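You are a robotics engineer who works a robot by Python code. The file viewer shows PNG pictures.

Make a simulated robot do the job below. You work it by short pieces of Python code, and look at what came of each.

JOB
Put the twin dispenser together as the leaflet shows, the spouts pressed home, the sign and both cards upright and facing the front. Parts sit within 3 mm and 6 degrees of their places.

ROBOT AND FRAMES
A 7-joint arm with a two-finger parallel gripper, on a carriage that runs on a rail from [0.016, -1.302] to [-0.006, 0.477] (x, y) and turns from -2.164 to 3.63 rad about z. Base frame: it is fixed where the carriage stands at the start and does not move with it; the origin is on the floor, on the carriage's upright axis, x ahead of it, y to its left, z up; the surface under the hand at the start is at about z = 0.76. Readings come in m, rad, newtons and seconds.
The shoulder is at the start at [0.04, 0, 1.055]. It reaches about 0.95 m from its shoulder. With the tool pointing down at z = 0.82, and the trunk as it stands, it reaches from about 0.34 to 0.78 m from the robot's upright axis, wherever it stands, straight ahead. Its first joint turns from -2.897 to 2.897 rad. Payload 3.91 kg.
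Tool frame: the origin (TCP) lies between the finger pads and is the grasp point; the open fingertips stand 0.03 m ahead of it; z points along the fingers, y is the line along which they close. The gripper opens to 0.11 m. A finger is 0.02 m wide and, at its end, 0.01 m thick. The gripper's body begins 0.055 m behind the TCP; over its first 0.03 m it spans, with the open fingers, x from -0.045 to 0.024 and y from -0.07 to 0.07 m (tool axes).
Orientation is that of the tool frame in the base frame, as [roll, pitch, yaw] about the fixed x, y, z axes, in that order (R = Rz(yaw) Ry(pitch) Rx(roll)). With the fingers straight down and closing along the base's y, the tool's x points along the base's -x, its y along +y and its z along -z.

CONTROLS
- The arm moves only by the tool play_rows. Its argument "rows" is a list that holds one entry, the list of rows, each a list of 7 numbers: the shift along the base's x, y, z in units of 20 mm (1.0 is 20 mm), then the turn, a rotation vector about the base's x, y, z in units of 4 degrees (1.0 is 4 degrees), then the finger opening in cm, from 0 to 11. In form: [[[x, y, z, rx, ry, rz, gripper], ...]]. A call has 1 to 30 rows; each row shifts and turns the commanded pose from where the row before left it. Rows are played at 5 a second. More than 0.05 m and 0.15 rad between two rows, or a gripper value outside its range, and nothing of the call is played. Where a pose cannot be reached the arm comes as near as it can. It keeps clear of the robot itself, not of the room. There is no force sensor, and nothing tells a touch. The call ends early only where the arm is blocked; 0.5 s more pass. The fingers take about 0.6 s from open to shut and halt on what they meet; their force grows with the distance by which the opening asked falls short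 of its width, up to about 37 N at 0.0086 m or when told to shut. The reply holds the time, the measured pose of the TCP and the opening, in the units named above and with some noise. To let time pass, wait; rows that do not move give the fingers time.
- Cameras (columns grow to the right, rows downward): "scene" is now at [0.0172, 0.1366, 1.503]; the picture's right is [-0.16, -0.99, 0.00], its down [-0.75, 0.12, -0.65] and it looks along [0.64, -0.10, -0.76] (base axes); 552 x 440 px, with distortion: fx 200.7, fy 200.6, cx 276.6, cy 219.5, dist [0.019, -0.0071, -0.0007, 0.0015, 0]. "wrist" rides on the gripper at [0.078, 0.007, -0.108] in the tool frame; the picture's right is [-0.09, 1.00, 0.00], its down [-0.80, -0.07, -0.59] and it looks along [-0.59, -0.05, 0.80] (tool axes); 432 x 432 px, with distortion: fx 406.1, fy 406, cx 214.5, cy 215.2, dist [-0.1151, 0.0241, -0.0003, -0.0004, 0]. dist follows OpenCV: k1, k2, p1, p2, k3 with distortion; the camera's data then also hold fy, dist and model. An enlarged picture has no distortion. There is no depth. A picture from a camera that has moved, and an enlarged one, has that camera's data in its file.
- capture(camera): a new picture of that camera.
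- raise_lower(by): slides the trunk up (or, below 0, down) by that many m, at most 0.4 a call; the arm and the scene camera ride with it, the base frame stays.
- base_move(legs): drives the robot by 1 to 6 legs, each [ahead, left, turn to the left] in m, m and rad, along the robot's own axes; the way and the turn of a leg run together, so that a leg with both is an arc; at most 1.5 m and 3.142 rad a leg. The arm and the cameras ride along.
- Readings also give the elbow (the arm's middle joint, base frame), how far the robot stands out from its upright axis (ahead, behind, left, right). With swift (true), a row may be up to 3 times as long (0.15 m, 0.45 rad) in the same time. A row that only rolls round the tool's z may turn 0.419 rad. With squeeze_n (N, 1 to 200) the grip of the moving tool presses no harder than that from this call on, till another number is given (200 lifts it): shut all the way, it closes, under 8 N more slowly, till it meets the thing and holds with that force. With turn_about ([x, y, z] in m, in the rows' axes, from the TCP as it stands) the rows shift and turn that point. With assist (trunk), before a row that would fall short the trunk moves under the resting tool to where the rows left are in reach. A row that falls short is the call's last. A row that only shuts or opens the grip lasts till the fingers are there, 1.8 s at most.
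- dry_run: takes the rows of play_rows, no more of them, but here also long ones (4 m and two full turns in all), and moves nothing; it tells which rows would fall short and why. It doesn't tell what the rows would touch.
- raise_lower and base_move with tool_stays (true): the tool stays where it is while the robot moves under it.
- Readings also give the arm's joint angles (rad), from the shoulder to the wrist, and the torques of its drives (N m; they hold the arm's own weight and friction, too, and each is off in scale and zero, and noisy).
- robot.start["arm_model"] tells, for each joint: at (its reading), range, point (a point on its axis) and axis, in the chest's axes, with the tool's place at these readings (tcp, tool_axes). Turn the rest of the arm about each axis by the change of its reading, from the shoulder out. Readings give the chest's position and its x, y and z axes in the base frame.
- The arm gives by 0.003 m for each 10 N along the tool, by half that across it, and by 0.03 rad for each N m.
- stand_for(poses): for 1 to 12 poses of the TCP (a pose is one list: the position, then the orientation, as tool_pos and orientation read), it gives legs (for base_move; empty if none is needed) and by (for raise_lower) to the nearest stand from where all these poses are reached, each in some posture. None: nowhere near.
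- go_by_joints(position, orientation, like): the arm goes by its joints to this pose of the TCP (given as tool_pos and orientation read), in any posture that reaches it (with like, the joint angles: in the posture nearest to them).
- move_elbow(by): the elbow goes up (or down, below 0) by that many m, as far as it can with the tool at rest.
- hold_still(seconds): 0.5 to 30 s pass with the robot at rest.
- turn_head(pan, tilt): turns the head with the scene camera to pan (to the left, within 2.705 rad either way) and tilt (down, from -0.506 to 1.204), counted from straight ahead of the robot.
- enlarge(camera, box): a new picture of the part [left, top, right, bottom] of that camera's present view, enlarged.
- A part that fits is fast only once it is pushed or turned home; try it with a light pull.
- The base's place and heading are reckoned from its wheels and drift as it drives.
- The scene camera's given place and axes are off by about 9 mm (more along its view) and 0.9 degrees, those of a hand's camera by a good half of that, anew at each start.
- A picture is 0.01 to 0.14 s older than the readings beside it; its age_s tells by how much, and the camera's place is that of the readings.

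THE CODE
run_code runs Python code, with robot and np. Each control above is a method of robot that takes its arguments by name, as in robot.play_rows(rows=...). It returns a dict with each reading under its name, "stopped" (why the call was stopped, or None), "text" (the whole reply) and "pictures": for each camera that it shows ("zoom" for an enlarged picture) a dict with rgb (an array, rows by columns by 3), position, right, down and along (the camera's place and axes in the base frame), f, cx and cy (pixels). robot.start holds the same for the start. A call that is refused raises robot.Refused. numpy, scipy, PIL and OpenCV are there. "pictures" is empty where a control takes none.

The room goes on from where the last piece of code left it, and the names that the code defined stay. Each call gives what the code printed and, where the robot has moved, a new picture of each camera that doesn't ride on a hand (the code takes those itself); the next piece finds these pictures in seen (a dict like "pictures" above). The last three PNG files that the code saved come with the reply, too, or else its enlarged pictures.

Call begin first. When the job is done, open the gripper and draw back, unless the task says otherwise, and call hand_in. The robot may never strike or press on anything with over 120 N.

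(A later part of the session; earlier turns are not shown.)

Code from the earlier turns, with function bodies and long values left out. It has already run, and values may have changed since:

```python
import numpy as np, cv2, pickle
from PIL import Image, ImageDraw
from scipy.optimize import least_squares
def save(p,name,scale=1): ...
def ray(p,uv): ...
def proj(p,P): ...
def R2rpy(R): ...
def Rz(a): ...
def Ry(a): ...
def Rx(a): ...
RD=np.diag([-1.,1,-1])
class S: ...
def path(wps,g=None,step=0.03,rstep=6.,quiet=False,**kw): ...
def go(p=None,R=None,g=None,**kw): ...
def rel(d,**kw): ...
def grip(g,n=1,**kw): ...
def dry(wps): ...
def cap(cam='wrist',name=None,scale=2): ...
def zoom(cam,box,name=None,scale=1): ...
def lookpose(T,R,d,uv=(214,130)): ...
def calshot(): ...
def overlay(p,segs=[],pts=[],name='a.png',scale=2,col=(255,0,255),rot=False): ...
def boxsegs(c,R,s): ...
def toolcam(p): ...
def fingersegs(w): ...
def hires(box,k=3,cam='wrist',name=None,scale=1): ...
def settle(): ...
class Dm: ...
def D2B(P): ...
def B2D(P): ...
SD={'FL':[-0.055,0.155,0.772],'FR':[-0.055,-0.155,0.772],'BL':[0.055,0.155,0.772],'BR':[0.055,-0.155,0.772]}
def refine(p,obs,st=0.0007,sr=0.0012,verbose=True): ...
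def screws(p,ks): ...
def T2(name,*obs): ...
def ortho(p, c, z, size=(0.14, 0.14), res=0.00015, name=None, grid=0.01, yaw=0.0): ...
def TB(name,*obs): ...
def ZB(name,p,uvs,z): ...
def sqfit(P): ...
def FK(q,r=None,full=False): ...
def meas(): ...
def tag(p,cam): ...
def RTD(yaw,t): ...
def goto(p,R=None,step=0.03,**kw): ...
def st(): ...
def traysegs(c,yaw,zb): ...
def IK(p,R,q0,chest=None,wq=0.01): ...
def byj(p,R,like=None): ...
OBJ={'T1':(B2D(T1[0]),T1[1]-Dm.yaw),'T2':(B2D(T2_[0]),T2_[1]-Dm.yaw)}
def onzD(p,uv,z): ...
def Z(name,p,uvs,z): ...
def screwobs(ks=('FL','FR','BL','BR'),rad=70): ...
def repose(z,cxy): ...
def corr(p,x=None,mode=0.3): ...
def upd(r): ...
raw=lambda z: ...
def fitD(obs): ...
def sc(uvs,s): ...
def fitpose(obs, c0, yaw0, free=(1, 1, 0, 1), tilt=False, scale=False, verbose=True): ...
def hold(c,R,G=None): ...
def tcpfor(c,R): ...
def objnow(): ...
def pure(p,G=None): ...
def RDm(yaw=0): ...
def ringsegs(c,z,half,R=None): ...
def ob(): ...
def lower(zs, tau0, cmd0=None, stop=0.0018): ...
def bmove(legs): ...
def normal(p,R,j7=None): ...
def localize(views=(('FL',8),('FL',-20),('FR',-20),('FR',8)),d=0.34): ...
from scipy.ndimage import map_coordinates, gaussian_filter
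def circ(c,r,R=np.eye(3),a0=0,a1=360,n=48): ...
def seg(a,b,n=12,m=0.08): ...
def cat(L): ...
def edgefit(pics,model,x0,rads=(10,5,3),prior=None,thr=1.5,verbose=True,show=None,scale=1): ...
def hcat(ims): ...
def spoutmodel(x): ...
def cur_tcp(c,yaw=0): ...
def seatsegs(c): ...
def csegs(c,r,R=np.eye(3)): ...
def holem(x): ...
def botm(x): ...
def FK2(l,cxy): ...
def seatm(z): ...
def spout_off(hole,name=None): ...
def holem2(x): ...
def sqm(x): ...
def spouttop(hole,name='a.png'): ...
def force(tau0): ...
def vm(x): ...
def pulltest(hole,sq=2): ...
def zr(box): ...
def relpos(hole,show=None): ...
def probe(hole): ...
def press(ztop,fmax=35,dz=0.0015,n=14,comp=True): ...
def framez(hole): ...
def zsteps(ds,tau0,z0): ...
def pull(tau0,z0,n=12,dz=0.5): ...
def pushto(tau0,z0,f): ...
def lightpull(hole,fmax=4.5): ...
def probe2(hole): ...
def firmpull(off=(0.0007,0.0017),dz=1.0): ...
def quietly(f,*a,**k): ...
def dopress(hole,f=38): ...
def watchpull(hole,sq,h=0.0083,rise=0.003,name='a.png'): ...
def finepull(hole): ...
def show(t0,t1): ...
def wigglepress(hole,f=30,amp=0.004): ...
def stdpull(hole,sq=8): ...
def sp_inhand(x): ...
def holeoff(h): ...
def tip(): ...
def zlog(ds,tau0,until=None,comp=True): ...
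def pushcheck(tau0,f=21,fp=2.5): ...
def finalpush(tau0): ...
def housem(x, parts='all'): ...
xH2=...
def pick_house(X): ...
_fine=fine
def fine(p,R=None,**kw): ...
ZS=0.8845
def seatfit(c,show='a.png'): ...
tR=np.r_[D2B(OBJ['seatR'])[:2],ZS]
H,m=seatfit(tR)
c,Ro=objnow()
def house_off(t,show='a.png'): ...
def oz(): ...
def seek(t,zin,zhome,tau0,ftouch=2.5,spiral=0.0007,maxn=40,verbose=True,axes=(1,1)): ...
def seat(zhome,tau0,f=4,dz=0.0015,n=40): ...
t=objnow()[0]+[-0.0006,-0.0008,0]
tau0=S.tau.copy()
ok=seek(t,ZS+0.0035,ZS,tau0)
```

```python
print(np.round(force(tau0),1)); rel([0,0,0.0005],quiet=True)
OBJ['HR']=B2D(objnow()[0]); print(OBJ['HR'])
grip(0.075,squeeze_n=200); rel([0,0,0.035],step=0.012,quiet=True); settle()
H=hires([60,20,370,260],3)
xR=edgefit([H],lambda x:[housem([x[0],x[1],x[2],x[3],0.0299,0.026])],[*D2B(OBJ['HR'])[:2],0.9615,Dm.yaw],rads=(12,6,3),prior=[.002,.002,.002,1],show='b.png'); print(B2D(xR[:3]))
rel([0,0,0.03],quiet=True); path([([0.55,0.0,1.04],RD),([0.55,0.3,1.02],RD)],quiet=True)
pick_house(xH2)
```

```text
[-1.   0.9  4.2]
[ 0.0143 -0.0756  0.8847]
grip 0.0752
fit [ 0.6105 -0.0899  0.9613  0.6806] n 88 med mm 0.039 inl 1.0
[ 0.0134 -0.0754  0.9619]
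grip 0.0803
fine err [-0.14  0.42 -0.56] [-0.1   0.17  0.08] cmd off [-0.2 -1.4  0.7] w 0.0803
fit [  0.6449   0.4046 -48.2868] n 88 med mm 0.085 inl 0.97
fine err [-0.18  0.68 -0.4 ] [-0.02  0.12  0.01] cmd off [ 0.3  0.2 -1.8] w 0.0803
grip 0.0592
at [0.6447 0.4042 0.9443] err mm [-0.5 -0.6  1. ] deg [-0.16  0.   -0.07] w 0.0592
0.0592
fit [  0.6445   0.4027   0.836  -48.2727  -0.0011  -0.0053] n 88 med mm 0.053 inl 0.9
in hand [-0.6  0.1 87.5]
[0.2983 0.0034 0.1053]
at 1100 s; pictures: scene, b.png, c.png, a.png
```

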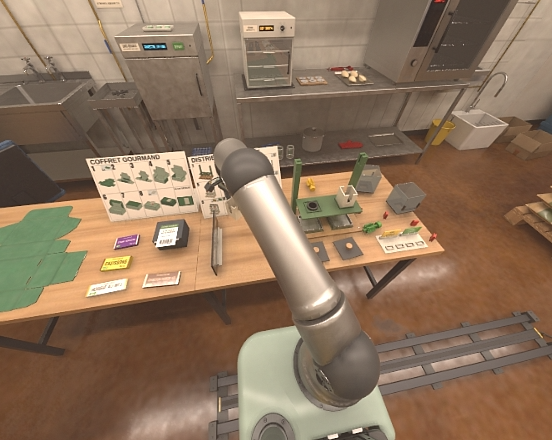

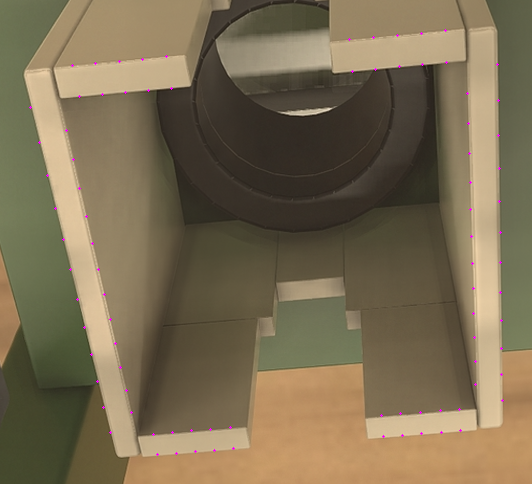

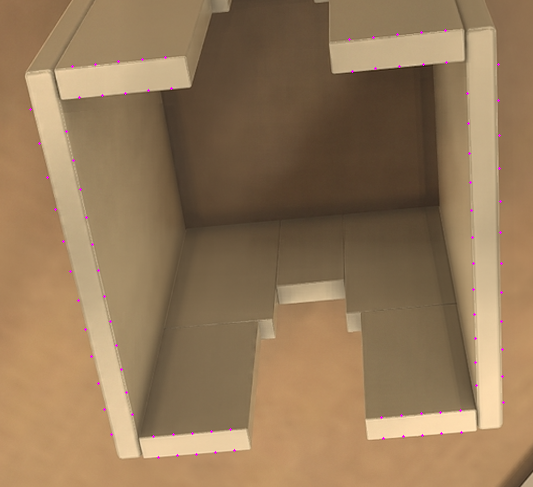

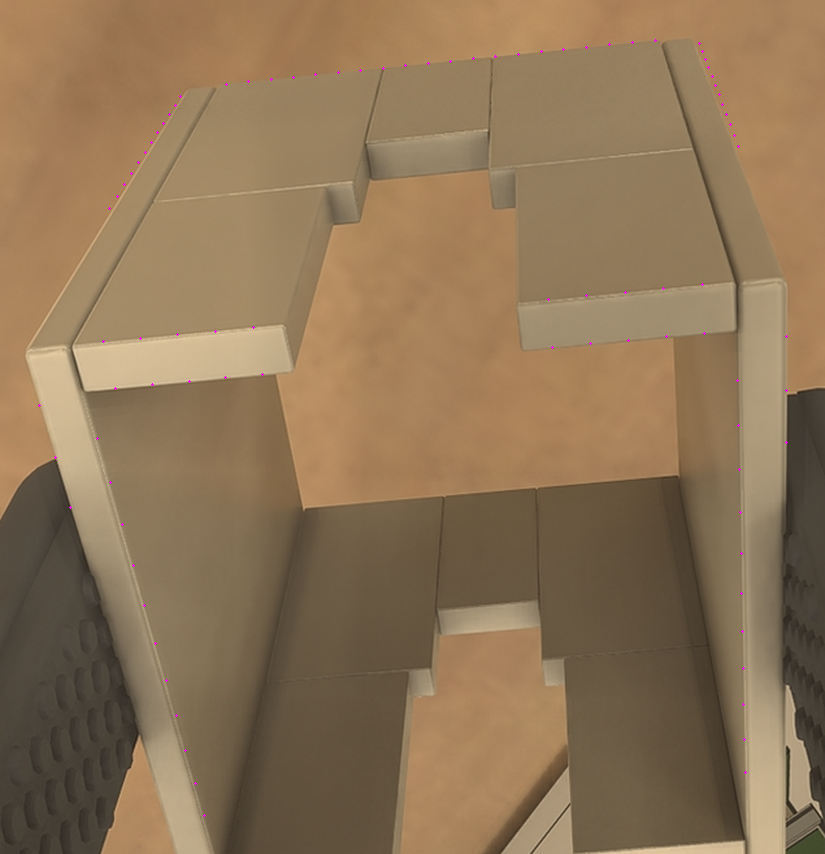

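```python
import inspect
def pseg(a,b,dark,n=12,m=0.08):
    P,T=seg(a,b,n,m); return P,T,np.tile(np.array(dark,float),(n,1))
def cat(L):
    P=np.vstack([l[0] for l in L]); T=np.vstack([l[1] for l in L])
    if any(len(l)>2 for l in L): return P,T,np.vstack([l[2] if len(l)>2 else 0*l[0] for l in L])
    return P,T
def edgefit(pics,model,x0,rads=(10,5,3),prior=None,thr=1.5,verbose=True,show=None,scale=1):
    x0=np.array(x0,float); x=x0.copy(); G=[gaussian_filter(p['rgb'].astype(float),(0.8,0.8,0)) for p in pics]
    prior=np.array(prior,float)
    for rad in rads:
        M=model(x); data=[]
        for p,g,m in zip(pics,G,M):
            P,T=m[:2]; u=proj(p,P); t=proj(p,P+T*1e-4)-u; t/=np.linalg.norm(t,axis=1,keepdims=True); n=np.c_[-t[:,1],t[:,0]]
            s=np.arange(-rad-1,rad+1.01,0.25); prof=0
            for k in(-2,-1,0,1,2):
                Q=u[:,None]+n[:,None]*s[None,:,None]+t[:,None]*k
                prof=prof+np.stack([map_coordinates(g[...,c],[Q[...,1],Q[...,0]],order=1) for c in range(3)],-1)/5
            dd=(prof[:,8:]-prof[:,:-8])/2; d=np.linalg.norm(dd,axis=-1); ss=s[4:-4]
            if len(m)>2:
                pol=np.sign(((proj(p,P+m[2]*1e-4)-u)*n).sum(1))*(np.abs(m[2]).sum(1)>0)
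                d=np.where((pol[:,None]*dd.sum(-1))>0,0,d)
            i=np.argmax(d*(1-0.3*(ss/rad)**2),1); mag=d[np.arange(len(i)),i]
            hh,ww=g.shape[:2]; ok=(mag>thr)&(i>0)&(i<len(ss)-1)&(u[:,0]>rad+3)&(u[:,0]<ww-rad-3)&(u[:,1]>rad+3)&(u[:,1]<hh-rad-3)
            data.append((u+n*ss[i][:,None],n,ok,np.linalg.norm(P-p['position'],axis=1)/p['f']*1000))
        def res(z):
            r=[(((proj(p,m[0])-e)*n).sum(1)*k)[ok] for p,m,(e,n,ok,k) in zip(pics,model(x0+z*prior),data)]
            return np.r_[np.concatenate(r),z*0.15]
        def rho(f):
            o=np.vstack([np.log1p(f),1/(1+f),-1/(1+f)**2]); o[0,-len(x):]=f[-len(x):]; o[1,-len(x):]=1; o[2,-len(x):]=0; return o
        s=least_squares(res,(x-x0)/prior,loss='soft_l1',f_scale=0.15,diff_step=None); s=least_squares(res,s.x,loss=rho,f_scale=0.15); x=x0+s.x*prior
    nr=len(s.fun)-len(x)
    if verbose: print('fit',np.round(x,5),'n',nr,'med mm',round(np.median(np.abs(s.fun[:nr])),3),'inl',round(np.mean(np.abs(s.fun[:nr])<0.3),2))
    if show:
        ims=[]
        for p,m in zip(pics,model(x)):
            u=proj(p,m[0]); lo=np.maximum(u.min(0)-30,0).astype(int); hi=np.minimum(u.max(0)+30,p['rgb'].shape[1::-1]).astype(int)
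            im=Image.fromarray(p['rgb'][lo[1]:hi[1],lo[0]:hi[0]]); im=im.resize((int(im.width*scale),int(im.height*scale)),Image.LANCZOS); d=ImageDraw.Draw(im)
            for q in (u-lo+0.5)*scale-0.5: d.ellipse([q[0]-1.5,q[1]-1.5,q[0]+1.5,q[1]+1.5],fill=(255,0,255))
            ims.append(im)
        hcat(ims).save(show)
    return x
ZS=0.8837
def house_off(t,show='a.png'):
    H=pure(hires([90,0,330,90],4)); c,Ro=objnow(); yo=np.degrees(R2rpy(Ro)[2])
    def m(x):
        R=Rz(x[2]); c0=np.array([x[0],x[1],ZS+0.006]); P=lambda a,b,h=0:c0+R@[a,b,h]; o=x[3]; i=0.0305
        R2=Rz(x[6]); c2=np.array([x[4],x[5],c[2]]); Q=lambda a,b,h=0:c2+R2@[a,b,h]; w=x[7]
        return [cat([pseg(P(-i,-i),P(-i,i),[1,0,0],20),seg(P(-0.0335,-o),P(-0.026,-o),10),seg(P(-0.0335,o),P(-0.026,o),10),pseg(Q(-.03,-w),Q(-.03,w),[-1,0,0],20),seg(Q(-.03,-w,0.008),Q(-.03,-w,0.03),10),seg(Q(-.03,w,0.008),Q(-.03,w,0.03),10)])]
    x=edgefit([H],m,[*t[:2],Dm.yaw,0.0342,*c[:2],yo,0.0296],rads=(12,6,3),prior=[.002,.002,1,.0005,.001,.001,.5,.0005],verbose=False,show=show,scale=1.5)
    e=x[:2]-x[4:6]; ey=x[2]-x[6]; print('off',np.round(e*1000,2),'yaw',round(ey,2),'half',np.round(x[[3,7]]*1000,2),'h over curb',round((c[2]-ZS-0.006)*1000,1),'inhand diff',np.round((x[4:6]-c[:2])*1000,2))
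    return e,ey
tL=np.r_[D2B(OBJ['seatL'])[:2],ZS]
path([(S.cp+[0,0,0.06],None),([0.55,0.30,1.03],RD),([0.55,0.08,1.04],RD),tcpfor(tL+[0,0,0.03],RDm())],quiet=True)
goto(*tcpfor(tL+[0,0,0.015],RDm()),step=0.006)
e,ey=house_off(tL)
```

```text
fine err [-0.63 -0.69 -0.21] [-0.13  0.05  0.3 ] cmd off [-0.3 -0.2 -2. ] w 0.0592
off [-0.47  0.65] yaw -0.1 half [34.09 29.65] h over curb 8.8 inhand diff [-0.02 -0.05]
at 1108 s; pictures: scene, a.png
```

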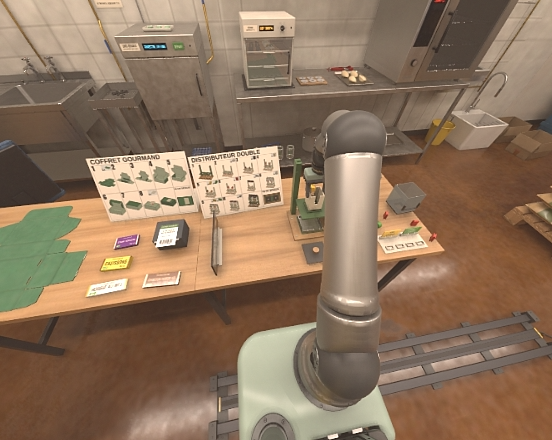

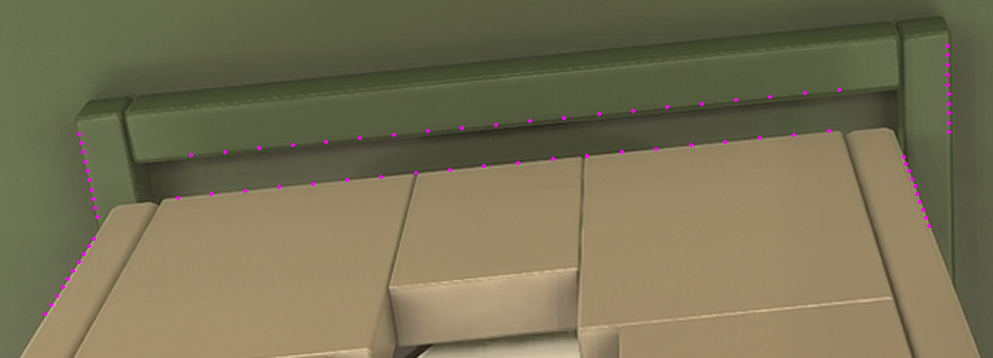

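```python
def servo(meas,tol=0.0003,n=7,gain=0.8,zhold=None):
    for i in range(n):
        e,ey=meas()
        if np.abs(e).max()<tol and abs(ey)<0.3: return True
        dz=0 if zhold is None else np.clip(zhold-oz(),-0.001,0.001)*0.7
        go(S.cp+np.r_[e*gain*(np.abs(e)>tol*0.6),dz],Rz(ey*0.8*(abs(ey)>0.2))@S.cR,quiet=True); settle()
    return False
rel(np.r_[e,0],quiet=True); rel([0,0,ZS+0.0085-oz()],step=0.002,quiet=True); settle()
tau0=S.tau.copy()
servo(lambda:house_off(objnow()[0]),zhold=ZS+0.008)
t=objnow()[0]
ok=seek(t,ZS+0.004,ZS,tau0,maxn=14)
if ok: seat(ZS,tau0,dz=0.001)
hires([90,0,330,90],4,name='b.png',scale=1.2)
```

```text
off [0.95 0.5 ] yaw -0.18 half [34.05 29.68] h over curb 4.8 inhand diff [-0.05 -0.05]
off [-0.09 -0.35] yaw -0.2 half [34.03 29.65] h over curb 0.6 inhand diff [-0.02 -0.04]
off [-0.1  -0.32] yaw -0.18 half [34.06 29.65] h over curb 1.6 inhand diff [-0.02 -0.05]
off [0.21 0.59] yaw -0.18 half [34.18 29.66] h over curb 3.1 inhand diff [-0.04 -0.05]
off [-0.16 -0.35] yaw -0.19 half [34.05 29.65] h over curb 2.1 inhand diff [-0.02 -0.05]
off [-0.18 -0.34] yaw -0.19 half [34.05 29.65] h over curb 2.1 inhand diff [-0.02 -0.05]
off [-0.18 -0.32] yaw -0.17 half [34.05 29.65] h over curb 2.1 inhand diff [-0.02 -0.05]
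[(0.0, 0.0, 8.1, -6.8), (-0.7, 0.1, 6.5, -6.5), (0.9, -0.2, 7.1, -6.6), (0.2, -0.2, 6.0, -5.9), (0.0, -1.2, 6.1, -5.9), (-0.1, 0.5, 3.9, -7.3)]
[(3.9, 2, -1, -7), (3.3, 1, 0, -6), (2.3, 1, 0, -6), (2.3, 2, 0, -7), (-0.2, 1, 0, -7), (-0.1, 0, 0, -3), (-0.6, 1, 0, -1), (-0.0, 0, 0, 1), (0.0, 0, 0, 4), (0.1, -1, -2, 6)]
at 1123 s; pictures: scene, a.png, b.png
```

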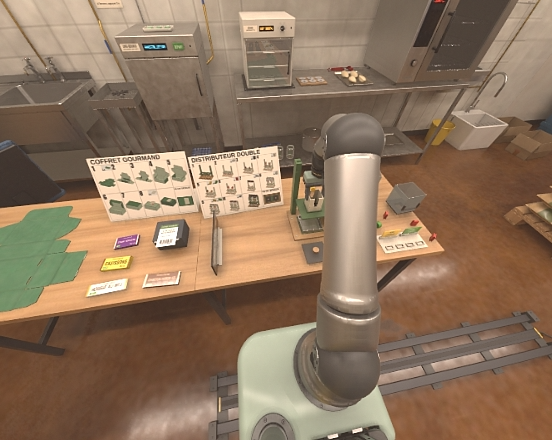

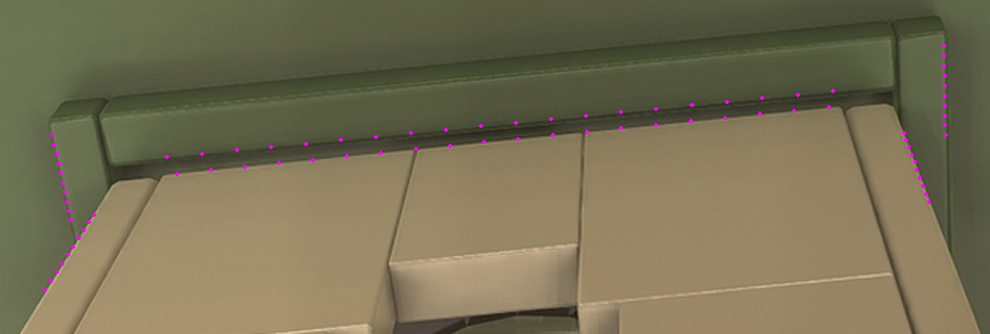

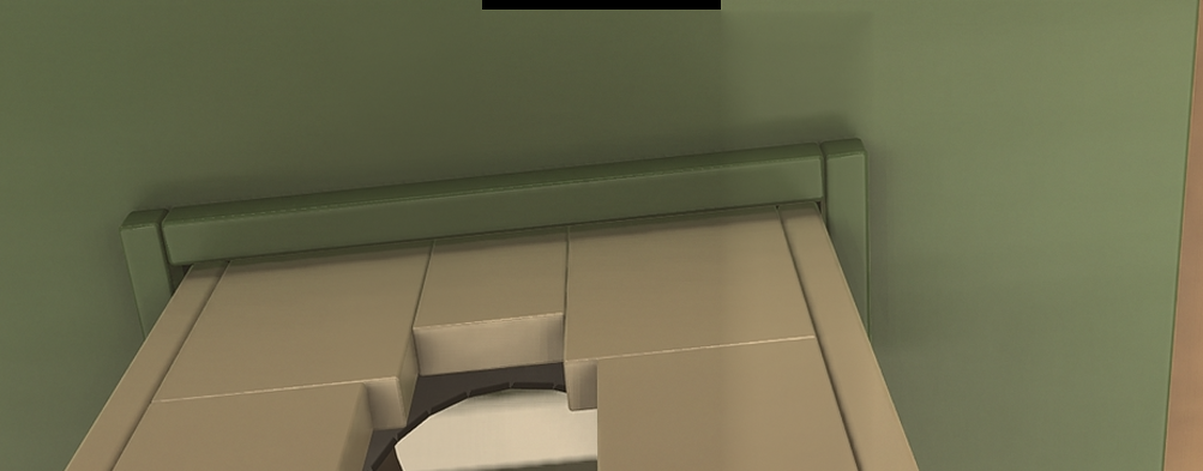

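```python
rel([0,0,0.003],quiet=True,step=0.001); print(np.round(force(tau0),1),oz()-ZS)
OBJ['HL']=B2D(objnow()[0])
grip(0.075,squeeze_n=200); rel([0,0,0.035],step=0.012,quiet=True); settle()
H=hires([60,20,370,260],3)
xL=edgefit([H],lambda x:[housem([x[0],x[1],x[2],x[3],0.0299,0.026])],[*D2B(OBJ['HL'])[:2],0.9615,Dm.yaw],rads=(12,6,3),prior=[.002,.002,.002,1],show='b.png'); print(B2D(xL[:3]))
OBJ['HLtop']=B2D(xL[:3]); OBJ['HRtop']=B2D(xR[:3])
rel([0,0,0.04],quiet=True); grip(0.11); path([([0.50,0.05,1.10],RD)],quiet=True)
bmove([[0,-0.24,0]]); st()
```

```text
[ 0.9 -2.  -3.1] 0.0004106220093117452
grip 0.0751
fit [0.6099 0.0609 0.9615 0.6552] n 88 med mm 0.065 inl 0.98
[0.0144 0.0754 0.962 ]
grip 0.11
None [-0.0, -0.0485, -0.004] [0.0017, -0.0472, 1.1027] [0.0016, -0.0477, 1.1027] [ 0.0012 -0.0472] [ 0.5043 -0.1899  1.1   ]
q [ 0.18   0.316 -0.141  1.78   0.047  1.045 -0.332] tau [  0.12 -16.12   0.14  -7.56  -0.03   0.04   0.12] elbow [0.1923, -0.0813, 1.4523] chest [0.0016, -0.0477, 1.1027]
at 1131 s; pictures: scene, b.png
```

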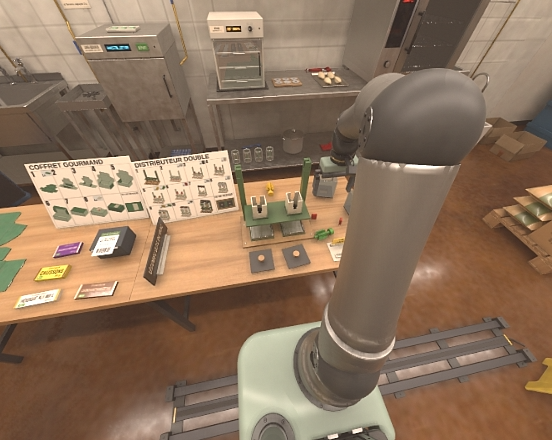

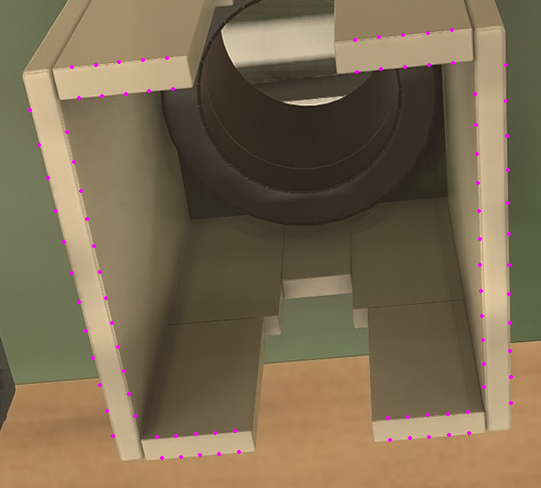

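```python
ZSD=ZS-Dm.o[2]; print(ZSD)
def fitD(obs):
    def res(x): return np.r_[np.concatenate([(proj(z,Rz(x[3])@SD[k]+x[:3])-c)/z['f']*np.linalg.norm(z['position']-D2B(SD[k]))*1000 for k,z,c in obs]),(x[2]-Dm.o[2])*3000]
    s=least_squares(res,[*Dm.o,Dm.yaw]); print('D',s.x,'was',Dm.o,Dm.yaw,'rms',np.sqrt(np.mean(s.fun**2)))
    Dm.o=s.x[:3].copy(); Dm.yaw=s.x[3]
obs=localize(views=(('FR',5),('FR',-15),('FL',-15),('FL',5)),d=0.41)
R=Ry(-12)@RD; p=np.array([0.55,-0.015,1.17]); path([([0.5,0.0,1.15],RD),(p,R)]); settle(); st()
Y1=hires([0,0,432,260],3,name='a.png')
```

```text
0.8842993029356724
FR [-0.2 -0.3] 7.2 True; BR [ 0.2 -0.3] 6.4 True; 
FR [ 0.7 -0.4] 6.7 True; BR [ 1.1 -0.5] 6.1 True; 
FL [-0.1 -0.1] 6.7 True; BL [0.1 0.4] 6.1 True; 
FL [-1.2  0.8] 7.2 True; BL [-0.9  1. ] 6.4 True; 
D [ 0.5961 -0.0145 -0.0005  0.7904] was [ 0.5963 -0.0146 -0.0006] 0.6277416837515479 rms 0.4805426310537813
q [-0.234  0.433  0.206  1.768 -0.054  1.028  0.449] tau [  0.11 -18.26   1.61  -6.99  -0.02   0.09   0.13] elbow [0.2252, 0.0053, 1.43] chest [0.0012, -0.0484, 1.1029]
at [ 0.5503 -0.0136  1.1704] err mm [0.3 1.4 0.4] deg [-0.04  0.18  0.26] w 0.11
q [ 0.016  0.218  0.106  1.723 -0.049  0.997  0.099] tau [  0.09 -15.22   0.88  -8.03  -0.04  -0.2    0.11] elbow [0.1611, -0.0465, 1.4637] chest [0.0012, -0.0484, 1.1029]
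at 1141 s; pictures: scene, a.png
```

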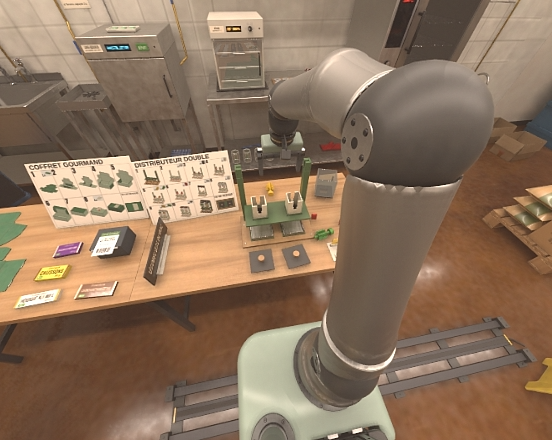

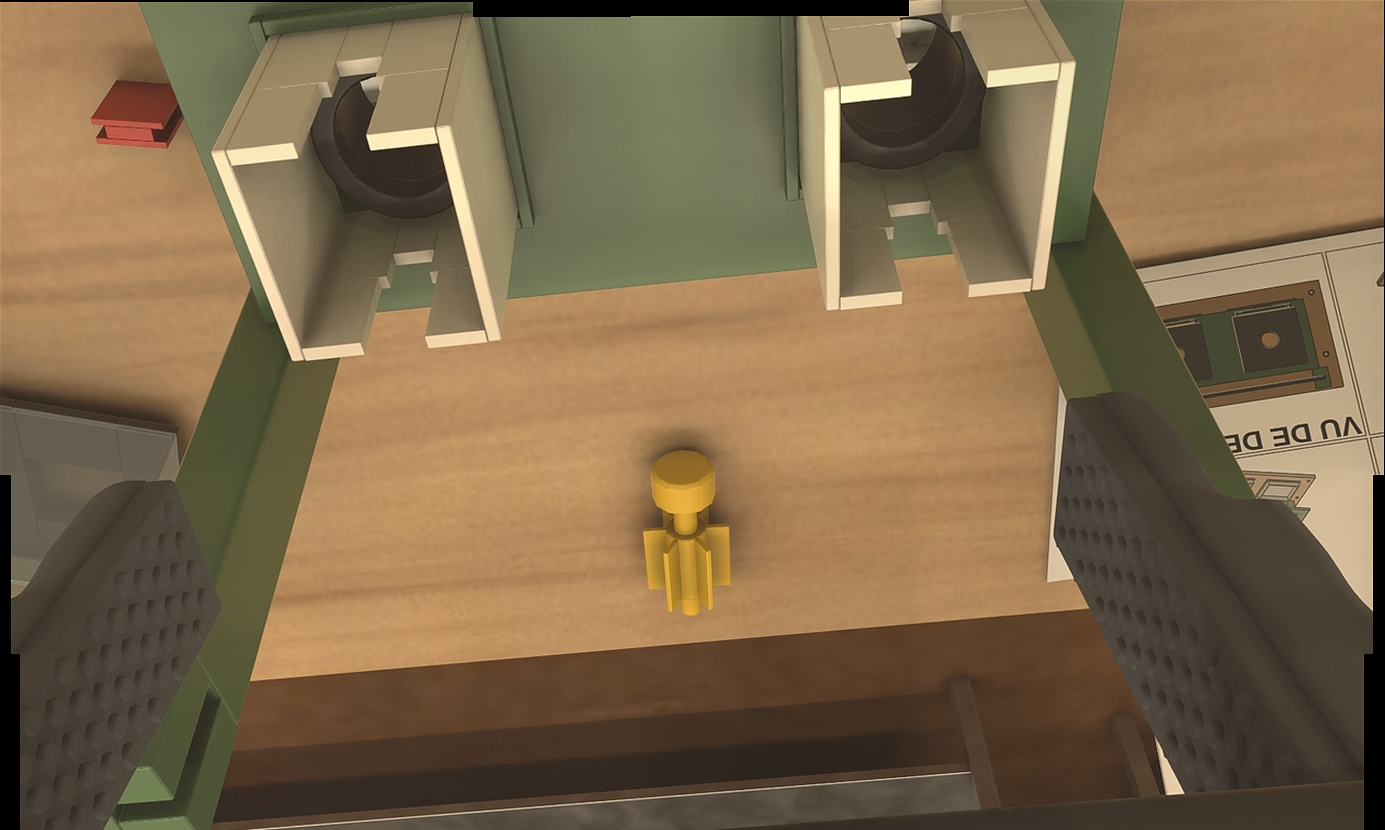

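```python
Y1z=hires([175,110,255,215],6)
R=Ry(0)@RD; p=np.array([0.70,-0.015,1.19]); dry([(p,R)]); go([0.6,-0.015,1.19],R,quiet=True); go(p,R); settle(); st()
uv=proj(corr(cap()),[0.87,-0.02,0.78]); print(uv)
Y2z=hires([uv[0]-40,uv[1]-60,uv[0]+40,uv[1]+50],6)
hcat([Y1z['rgb'],Y2z['rgb']]).save('a.png'); print(Y1z['rgb'].shape)
path([([0.55,-0.05,1.19],RD),([0.48,-0.22,1.08],RD)],quiet=True)
R=Ry(10)@RD; p=lookpose([0.53,-0.225,0.78],R,0.27,(214,110)); print(p); go(p,R); settle()
G1=hires([60,20,370,220],3,name='b.png')
R=Ry(-25)@RD; p=lookpose([0.53,-0.225,0.78],R,0.27,(214,110)); print(p); go(p,R); settle()
G2=hires([60,20,370,220],3,name='c.png')
```

```text
every row is in reach
at [ 0.7001 -0.0123  1.1906] err mm [0.1 2.7 0.6] deg [ 0.07 -0.03  0.28] w 0.11
q [-0.021  0.815  0.093  0.695 -0.066  1.632  0.073] tau [  0.31 -25.33   1.07  -7.7   -0.01   0.01   0.1 ] elbow [0.3411, -0.0401, 1.3342] chest [0.0013, -0.0484, 1.1029]
[209.3772 132.6325]
(636, 485, 3)
[ 0.5326 -0.2235  0.9239]
at [ 0.5326 -0.2203  0.9247] err mm [0.  3.2 0.8] deg [0.07 0.05 0.34] w 0.11
[ 0.4496 -0.2235  0.8993]
at [ 0.4506 -0.2213  0.9   ] err mm [1.1 2.3 0.7] deg [-0.32  0.02 -0.17] w 0.11
at 1152 s; pictures: scene, a.png, b.png, c.png
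```

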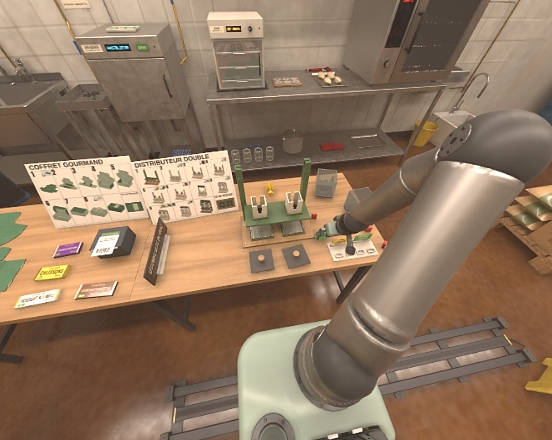

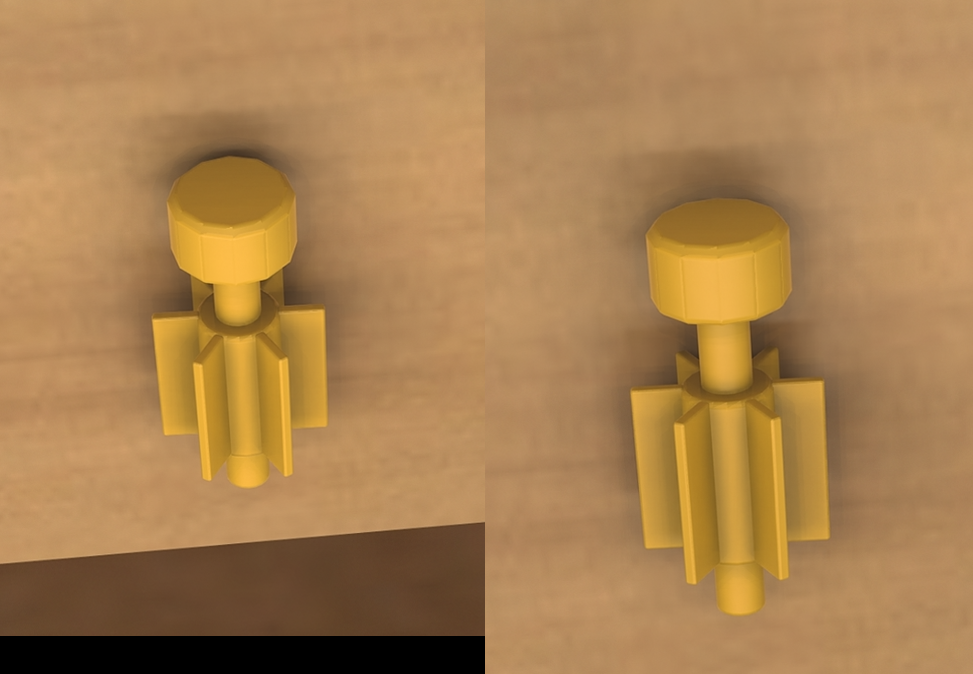

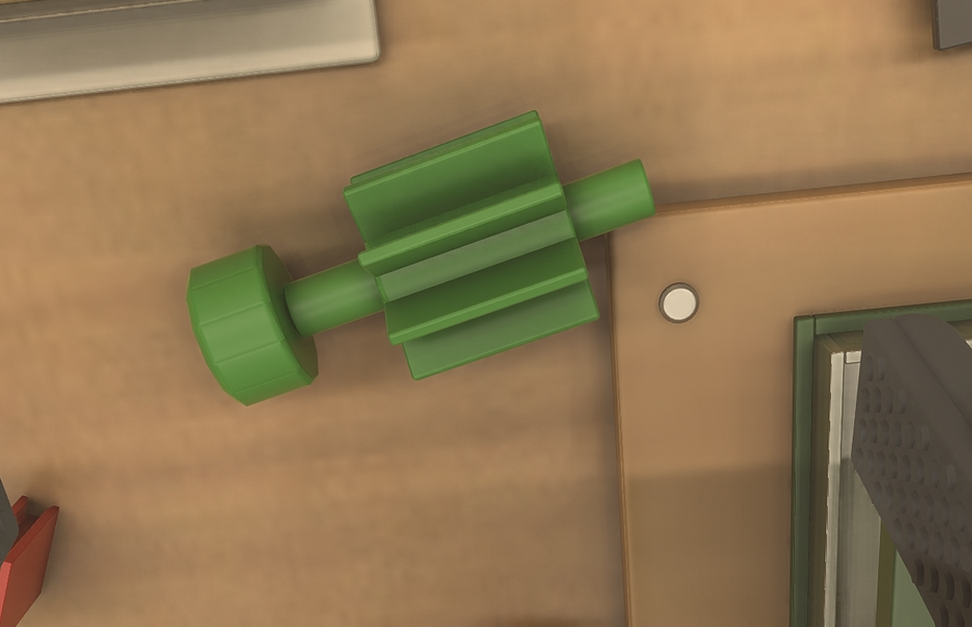

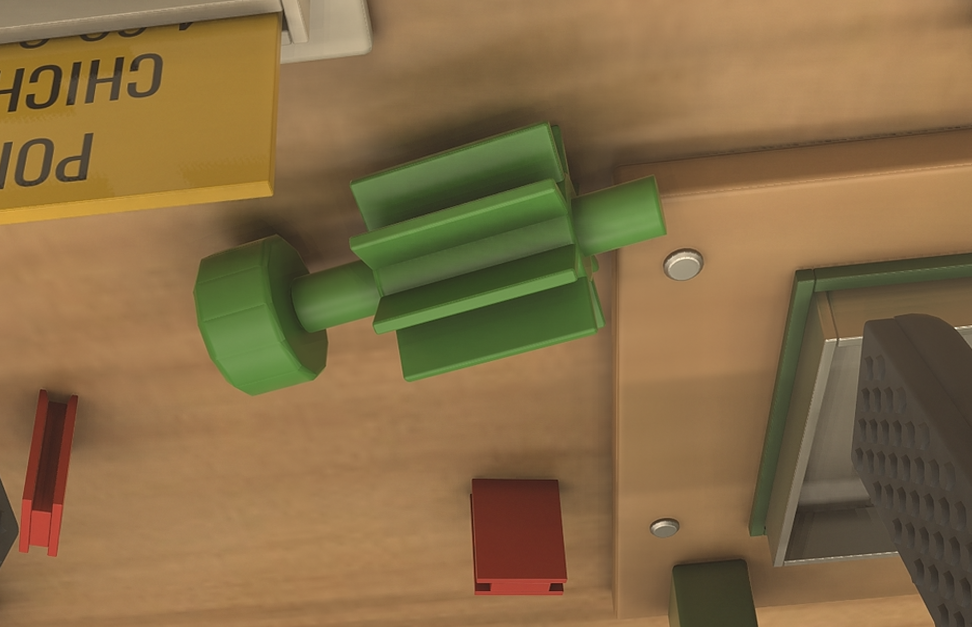

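```python
V=[TB(n,(G1,u),(G2,v)) for n,u,v in (('t1k',(360,258),(352,243)),('t1e',(560,186),(557,186)),('t2k',(392,339),(375,328)),('t2e',(586,274),(578,274)),('h1k',(346,191),(351,185)),('h1e',(540,117),(550,124)),('h2k',(415,378),(406,380)),('h2e',(599,318),(603,327)))]
ax=np.mean([V[i+1]-V[i] for i in(0,2,4,6)],0); cv=np.mean(V[4:],0); print(cv,np.linalg.norm(ax),np.degrees(np.arctan2(ax[1],ax[0])),np.linalg.norm(V[4]-V[6]))
def cylsil(p,c,a,r,s0,s1,n=10):
    out=[]; c=np.array(c); v=p['position']-c; v=v-a*(v@a); d=np.linalg.norm(v); v/=d; w=np.cross(a,v); k=r/d
    for g in(1,-1):
        o=r*(k*v+g*np.sqrt(1-k*k)*w); out.append(seg(c+o+a*s0,c+o+a*s1,n))
    return out
def rotR(yaw,pitch=0,roll=0): return Rz(yaw)@Ry(pitch)@Rx(roll)
RDIM=dict(Lv=0.022,Rv=0.0235,rs=0.006,rk=0.017,k0=-0.040,k1=-0.058,e=0.038)
def rotorm(p,c,R,d=RDIM,ends=True):
    a=R[:,0]; L=cylsil(p,c,a,d['rs'],d['Lv']+0.005,d['e']-0.001)+cylsil(p,c,a,d['rs'],d['k0']+0.006,-d['Lv']-0.004)+cylsil(p,c,a,d['rk'],d['k1']+0.001,d['k0']-0.001)
    for th in(0,60,120,180):
        u=R@[0,np.cos(np.radians(th)),np.sin(np.radians(th))]
        if th in(0,180): L.append(seg(c+u*d['Rv']-a*d['Lv'],c+u*d['Rv']+a*d['Lv']))
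        if ends:
            for g in(1,-1): L.append(seg(c+u*0.014+g*a*d['Lv'],c+u*(d['Rv']-0.001)+g*a*d['Lv'],5))
    return L
def rotorsegs(c,R,d=RDIM):
    a=R[:,0]; Rc=R@Ry(90); out=csegs(c+a*d['k0'],d['rk'],Rc)+csegs(c+a*d['k1'],d['rk'],Rc)+csegs(c+a*d['e'],d['rs'],Rc)+csegs(c+a*d['k0'],d['rs'],Rc)
    for th in range(0,360,60):
        u=R@[0,np.cos(np.radians(th)),np.sin(np.radians(th))]; A=c+u*d['Rv']-a*d['Lv']; B=c+u*d['Rv']+a*d['Lv']; out+=[(A,B),(A,A-u*0.013),(B,B-u*0.013)]
    return out
yg=np.degrees(np.arctan2(ax[1],ax[0]))
hcat([overlay(p,rotorsegs(cv,rotR(yg)),name=None,scale=1.5).crop((220,120,1050,650)) for p in(G1,G2)]).save('a.png')
```

```text
t1k [ 526.6 -240.8  771.9] [[-4.8, 0.2], [4.9, -0.6]]
t1e [ 515.3 -196.5  773.3] [[-5.6, 0.5], [5.9, -0.4]]
t2k [ 542.3 -236.7  782.1] [[-12.7, 0.3], [12.4, -1.2]]
t2e [ 532.4 -192.8  781.3] [[-7.2, 0.6], [7.2, -0.4]]
h1k [ 512.8 -240.4  770. ] [[3.4, -0.2], [-3.5, 0.5]]
h1e [ 501.5 -198.6  771.2] [[0.1, -0.0], [-0.1, 0.0]]
h2k [ 548.5 -231.4  792.3] [[-10.6, 0.4], [10.1, -1.0]]
h2e [ 539.9 -189.7  789.8] [[-0.5, 0.1], [0.5, -0.0]]
[ 0.5257 -0.215   0.7808] 0.044141275330675356 103.43514037116546 0.043129846518393564
at 1152 s; pictures: a.png
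```

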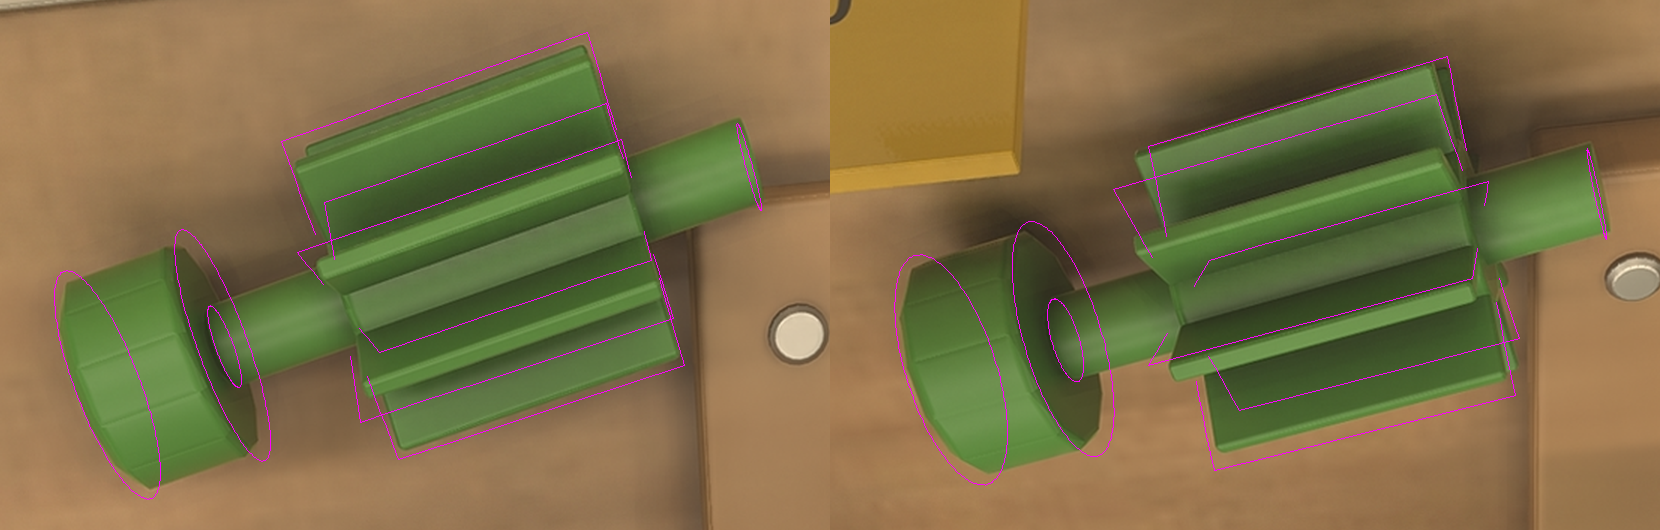

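```python
def shaftm(x,pics):
    R=rotR(x[2],x[3]); c=np.array([cv[0],cv[1],x[1]])+R[:,1]*x[0]; a=R[:,0]
    return [cat(cylsil(p,c,a,x[4],0.027,0.037)+cylsil(p,c,a,x[4],-0.035,-0.026)) for p in pics]
x=edgefit([G1,G2],lambda x:shaftm(x,[G1,G2]),[0,cv[2],yg,0,0.006],rads=(8,4,3),prior=[.002,.002,2,2,.001])
RG=rotR(x[2],x[3]); cG=np.array([cv[0],cv[1],x[1]])+RG[:,1]*x[0]
def onaxis(p,uv,c,R,r=None,th=None):
    # closest approach of the pixel's ray to the axis: (s, distance)
    d=ray(p,uv)[0]; a=R[:,0]; o=p['position']; A=np.array([[a@a,-a@d],[a@d,-d@d]]); s,t=np.linalg.solve(A,[(o-c)@a,(o-c)@d]); return round(s*1000,1),round(np.linalg.norm(c+s*a-o-t*d)*1000,1)
for n,uv in (('shaft end',(640,159)),('shaft end',(654,212)),('knob in',(262,245)),('knob in',(312,382)),('knob out',(192,269)),('knob out',(246,405)),('vane k',(346,191)),('vane e',(540,117)),('vane k',(415,378)),('vane e',(599,318))): print(n,onaxis(G1,uv,cG,RG))
for n,uv in (('knob out',(196,268)),('knob out',(252,395)),('knob in',(276,235)),('vane k',(351,185)),('vane e',(550,124)),('vane k',(406,380)),('vane e',(603,327))): print(n,onaxis(G2,uv,cG,RG))
```

```text
fit [  0.0006   0.7805 103.7973   0.1559   0.0059] n 80 med mm 0.044 inl 1.0
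shaft end (np.float64(38.6), np.float64(5.6))
shaft end (np.float64(38.5), np.float64(5.3))
knob in (np.float64(-41.9), np.float64(14.8))
knob in (np.float64(-42.1), np.float64(15.5))
knob out (np.float64(-58.1), np.float64(15.0))
knob out (np.float64(-57.8), np.float64(15.6))
vane k (np.float64(-21.0), np.float64(19.2))
vane e (np.float64(21.6), np.float64(19.8))
vane k (np.float64(-20.1), np.float64(21.8))
vane e (np.float64(21.4), np.float64(22.2))
knob out (np.float64(-60.9), np.float64(13.6))
knob out (np.float64(-57.4), np.float64(15.6))
knob in (np.float64(-41.0), np.float64(15.4))
vane k (np.float64(-21.7), np.float64(20.5))
vane e (np.float64(21.2), np.float64(20.5))
vane k (np.float64(-21.9), np.float64(20.9))
vane e (np.float64(22.1), np.float64(20.6))
at 1152 s; pictures: none, as the robot has not moved
```

```python
RDIM=dict(Lv=0.0213,Rv=0.022,rs=0.006,rk=0.0157,k0=-0.042,k1=-0.058,e=0.0385)
OBJ['G']=(B2D(cG),np.degrees(R2rpy(RG)[2])-Dm.yaw)
Rv=Rz(25)@Ry(-40)@RD; T=np.array([0.80,0.52,0.865]); p=lookpose(T,Rv,0.33,(214,130)); print(p)
wp=[([0.45,-0.2,1.08],RD),([0.45,0.2,1.08],RD),(p+[0,0,0.03],Rv),(p,Rv)]; dry(wp); path(wp); settle(); st()
L2=hires([100,30,330,230],4); Image.fromarray(L2['rgb'][::-1,::-1]).save('a.png')
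```

```text
[0.6454 0.4532 0.974 ]
every row is in reach
at [0.6462 0.4549 0.9739] err mm [ 0.8  1.7 -0.1] deg [-0.12 -0.02  0.17] w 0.11
q [-0.651  0.969  0.176  1.161 -0.796  0.443  0.89 ] tau [  0.38 -27.03   1.98  -8.07  -0.25  -0.4    0.09] elbow [0.3041, 0.1559, 1.2841] chest [0.0014, -0.0483, 1.1028]
at 1160 s; pictures: scene, a.png
```

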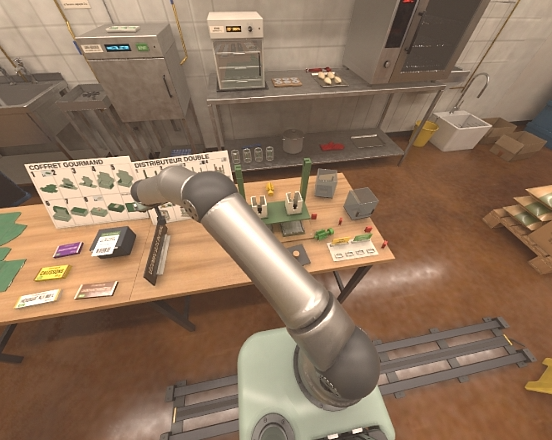

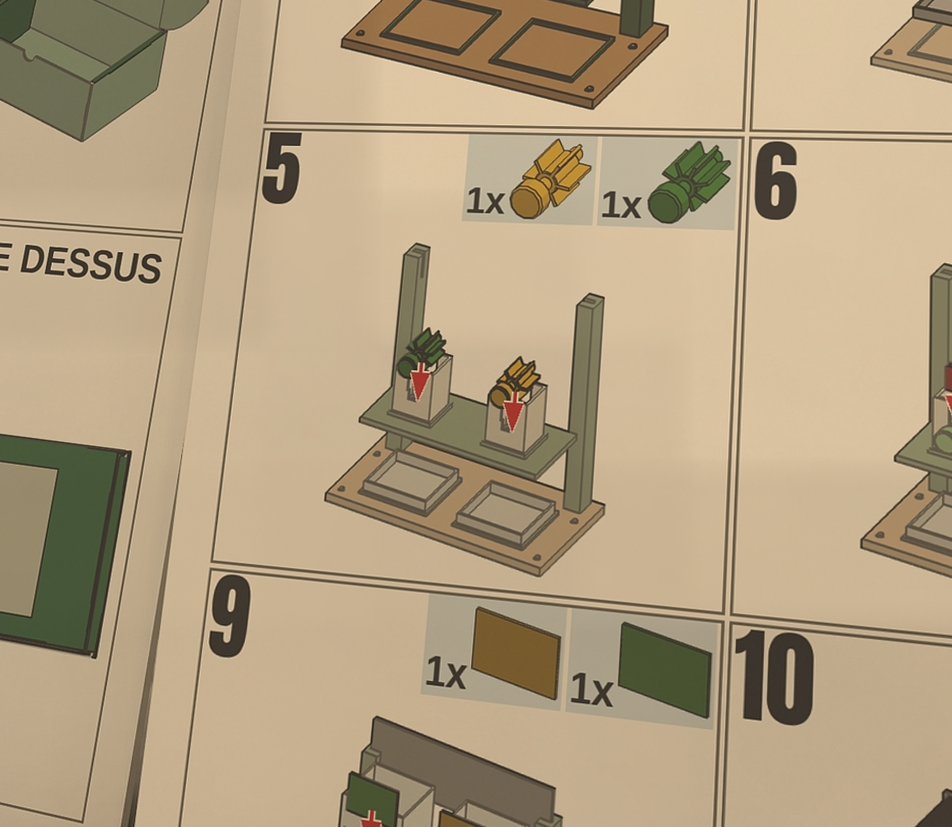

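```python
Hh,Ww=L2['rgb'].shape[:2]
def spot(u,v):
    X=L2['position']+ray(L2,(Ww-1-u,Hh-1-v))[0]*0.33; return proj(corr(cap()),X)
ims=[]
for u,v in ((600,180),(470,380)):
    uv=spot(u,v); z=zoom('wrist',[uv[0]-36,uv[1]-36,uv[0]+36,uv[1]+36]); ims.append(Image.fromarray(z['rgb'][::-1,::-1][90:340]).resize((864,500),Image.LANCZOS))
Image.fromarray(np.vstack([np.array(i) for i in ims])).save('a.png')
path([(p+[-0.05,-0.02,0.08],Rv),([0.48,0.2,1.08],RD),([0.48,-0.2,1.08],RD)],quiet=True); st()
```

```text
q [ 0.459  0.291  0.155  1.876 -0.049  0.979 -0.286] tau [  0.84 -15.01   0.71  -7.1   -0.11  -0.01   0.05] elbow [0.1709, -0.1049, 1.4547] chest [0.0011, -0.0475, 1.1028]
at 1165 s; pictures: scene, a.png
```

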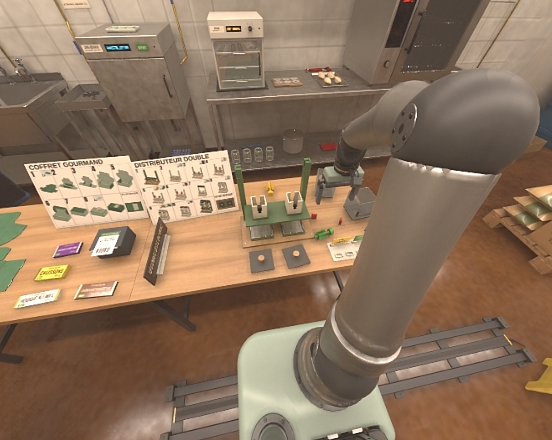

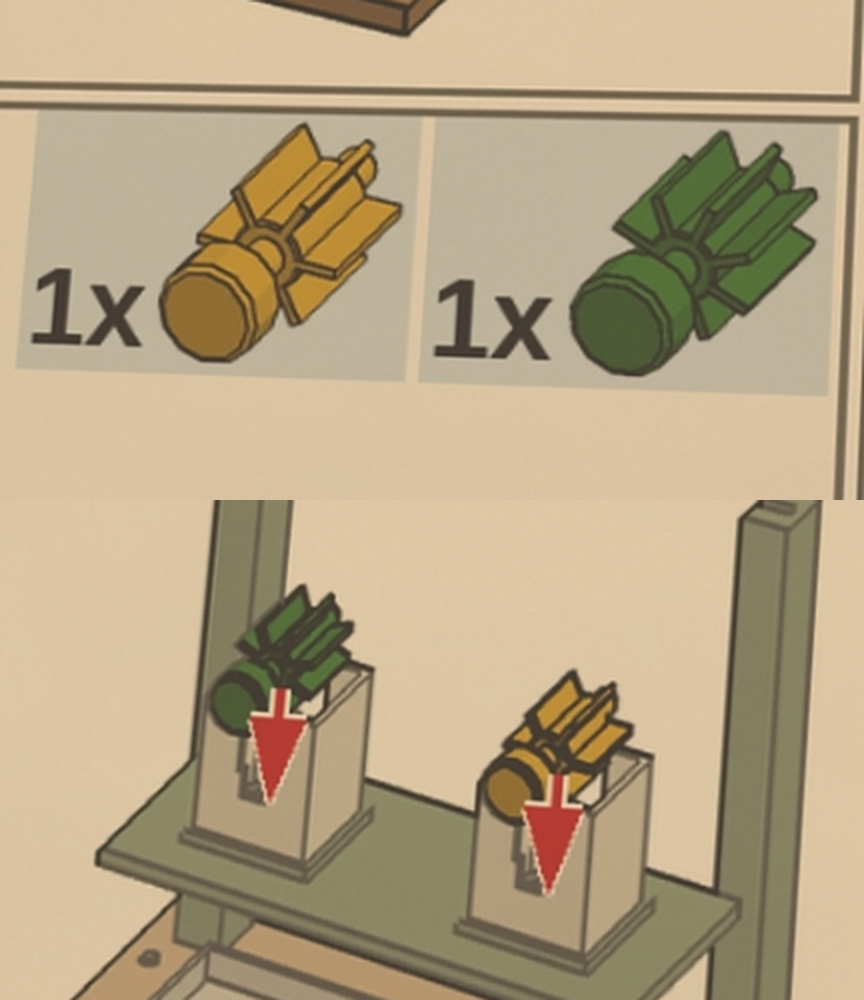

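```python
o=485
VY=[TB(n,(Y1z,u),(Y2z,(v[0]-o,v[1]))) for n,u,v in (('hRk',(152,316),(631,390)),('hRe',(164,435),(645,548)),('hLk',(324,307),(824,380)),('hLe',(327,427),(830,539)),('tRk',(198,363),(680,424)),('tRe',(207,479),(691,583)),('tLk',(284,358),(776,418)),('tLe',(289,475),(784,578)))]
cY=np.mean(VY[:4],0); ax=np.mean([VY[i+1]-VY[i] for i in(0,2,4,6)],0); yY=np.degrees(np.arctan2(ax[1],ax[0])); print(cY,yY,np.linalg.norm(ax))
hcat([overlay(p,rotorsegs(cY,rotR(yY)),name=None,scale=1) for p in(Y1z,Y2z)]).save('a.png')
knob=cY+rotR(yY)@[-0.051,0,0]; print(knob)
for th in (10,15,20,25):
  for cz in (1.05,1.10,1.14):
    R=Rz(yY)@Ry(-th)@RD; p=knob-R[:,2]*0.022
    q,e,el=IK(p,R,[0,1.2,0,0.6,0,1.0,0],chest=[0.001,-0.03,cz]); rr={'chest axes':np.eye(3),'chest position':[0.001,-0.03,cz]}
    J=FK(q,rr,True)[2]; w=J[5][0]; f=J[4][0]; camp=p+R@[0.074,0.013,-0.108]
    print(th,cz,np.round(q,2),e,'wrist',np.round(w,3),'forearm z at .64/.58',[round(float(w[2]+(f[2]-w[2])*(x-w[0])/(f[0]-w[0])),3) for x in(0.64,0.58)],'cam',np.round(camp,3))
```

```text
hRk [873.5 -42.7 778. ] [[-2.3, 0.3], [2.5, -0.3]]
hRe [914.  -43.9 780.6] [[-2.6, 0.3], [2.9, -0.4]]
hLk [875.3   2.2 778. ] [[-2.0, 0.2], [2.2, -0.2]]
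hLe [915.8   0.7 780.6] [[-1.9, 0.2], [2.1, -0.2]]
tRk [873.7 -31.  797.4] [[-2.3, 0.3], [2.6, -0.3]]
tRe [914.6 -32.6 798.2] [[-2.8, 0.3], [3.1, -0.4]]
tLk [874.2  -9.2 797.6] [[-2.6, 0.3], [3.0, -0.3]]
tLe [915.1 -10.6 798.6] [[-2.7, 0.3], [3.0, -0.3]]
[ 0.8947 -0.0209  0.7793] -2.0244655038571757 0.04078336576623493
[ 0.8437 -0.0191  0.7793]
10 1.05 [-0.02  1.54  0.01  0.2  -0.02  1.2   0.06] 17.6 wrist [ 0.783 -0.017  1.003] forearm z at .64/.58 [1.027, 1.037] cam [ 0.749 -0.003  0.894]
10 1.1 [-0.02  1.6   0.01  0.2  -0.02  1.12  0.06] 21.6 wrist [ 0.778 -0.017  1.004] forearm z at .64/.58 [1.037, 1.051] cam [ 0.749 -0.003  0.894]
10 1.14 [-0.02  1.65  0.01  0.2  -0.02  1.06  0.06] 26.9 wrist [ 0.772 -0.017  1.005] forearm z at .64/.58 [1.044, 1.062] cam [ 0.749 -0.003  0.894]
15 1.05 [-0.02  1.54 -0.01  0.21 -0.01  1.13  0.06] 1.7 wrist [ 0.783 -0.016  0.998] forearm z at .64/.58 [1.024, 1.034] cam [ 0.739 -0.002  0.886]
15 1.1 [-0.02  1.61  0.    0.2  -0.02  1.06  0.06] 6.1 wrist [ 0.778 -0.016  0.999] forearm z at .64/.58 [1.033, 1.047] cam [ 0.739 -0.002  0.886]
15 1.14 [-0.02  1.66  0.01  0.2  -0.02  0.99  0.06] 11.6 wrist [ 0.771 -0.016  0.999] forearm z at .64/.58 [1.039, 1.057] cam [ 0.739 -0.002  0.886]
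20 1.05 [-0.03  1.35 -0.02  0.62 -0.    0.82  0.06] 0.0 wrist [ 0.766 -0.015  0.993] forearm z at .64/.58 [1.046, 1.071] cam [ 0.73  -0.002  0.876]
20 1.1 [-0.03  1.45 -0.02  0.54 -0.    0.8   0.06] 0.0 wrist [ 0.766 -0.015  0.993] forearm z at .64/.58 [1.05, 1.077] cam [ 0.73  -0.002  0.876]
20 1.14 [-0.02  1.57 -0.02  0.4  -0.    0.81  0.06] 0.0 wrist [ 0.766 -0.015  0.993] forearm z at .64/.58 [1.047, 1.073] cam [ 0.73  -0.002  0.876]
25 1.05 [-0.03  1.27 -0.03  0.81  0.    0.63  0.06] 0.0 wrist [ 0.748 -0.015  0.985] forearm z at .64/.58 [1.045, 1.078] cam [ 0.722 -0.002  0.866]
25 1.1 [-0.03  1.37 -0.03  0.75  0.    0.59  0.07] 0.0 wrist [ 0.748 -0.015  0.985] forearm z at .64/.58 [1.051, 1.087] cam [ 0.722 -0.002  0.866]
25 1.14 [-0.03  1.46 -0.03  0.67  0.    0.58  0.07] 0.0 wrist [ 0.748 -0.015  0.985] forearm z at .64/.58 [1.053, 1.09] cam [ 0.722 -0.002  0.866]
at 1165 s; pictures: a.png
```

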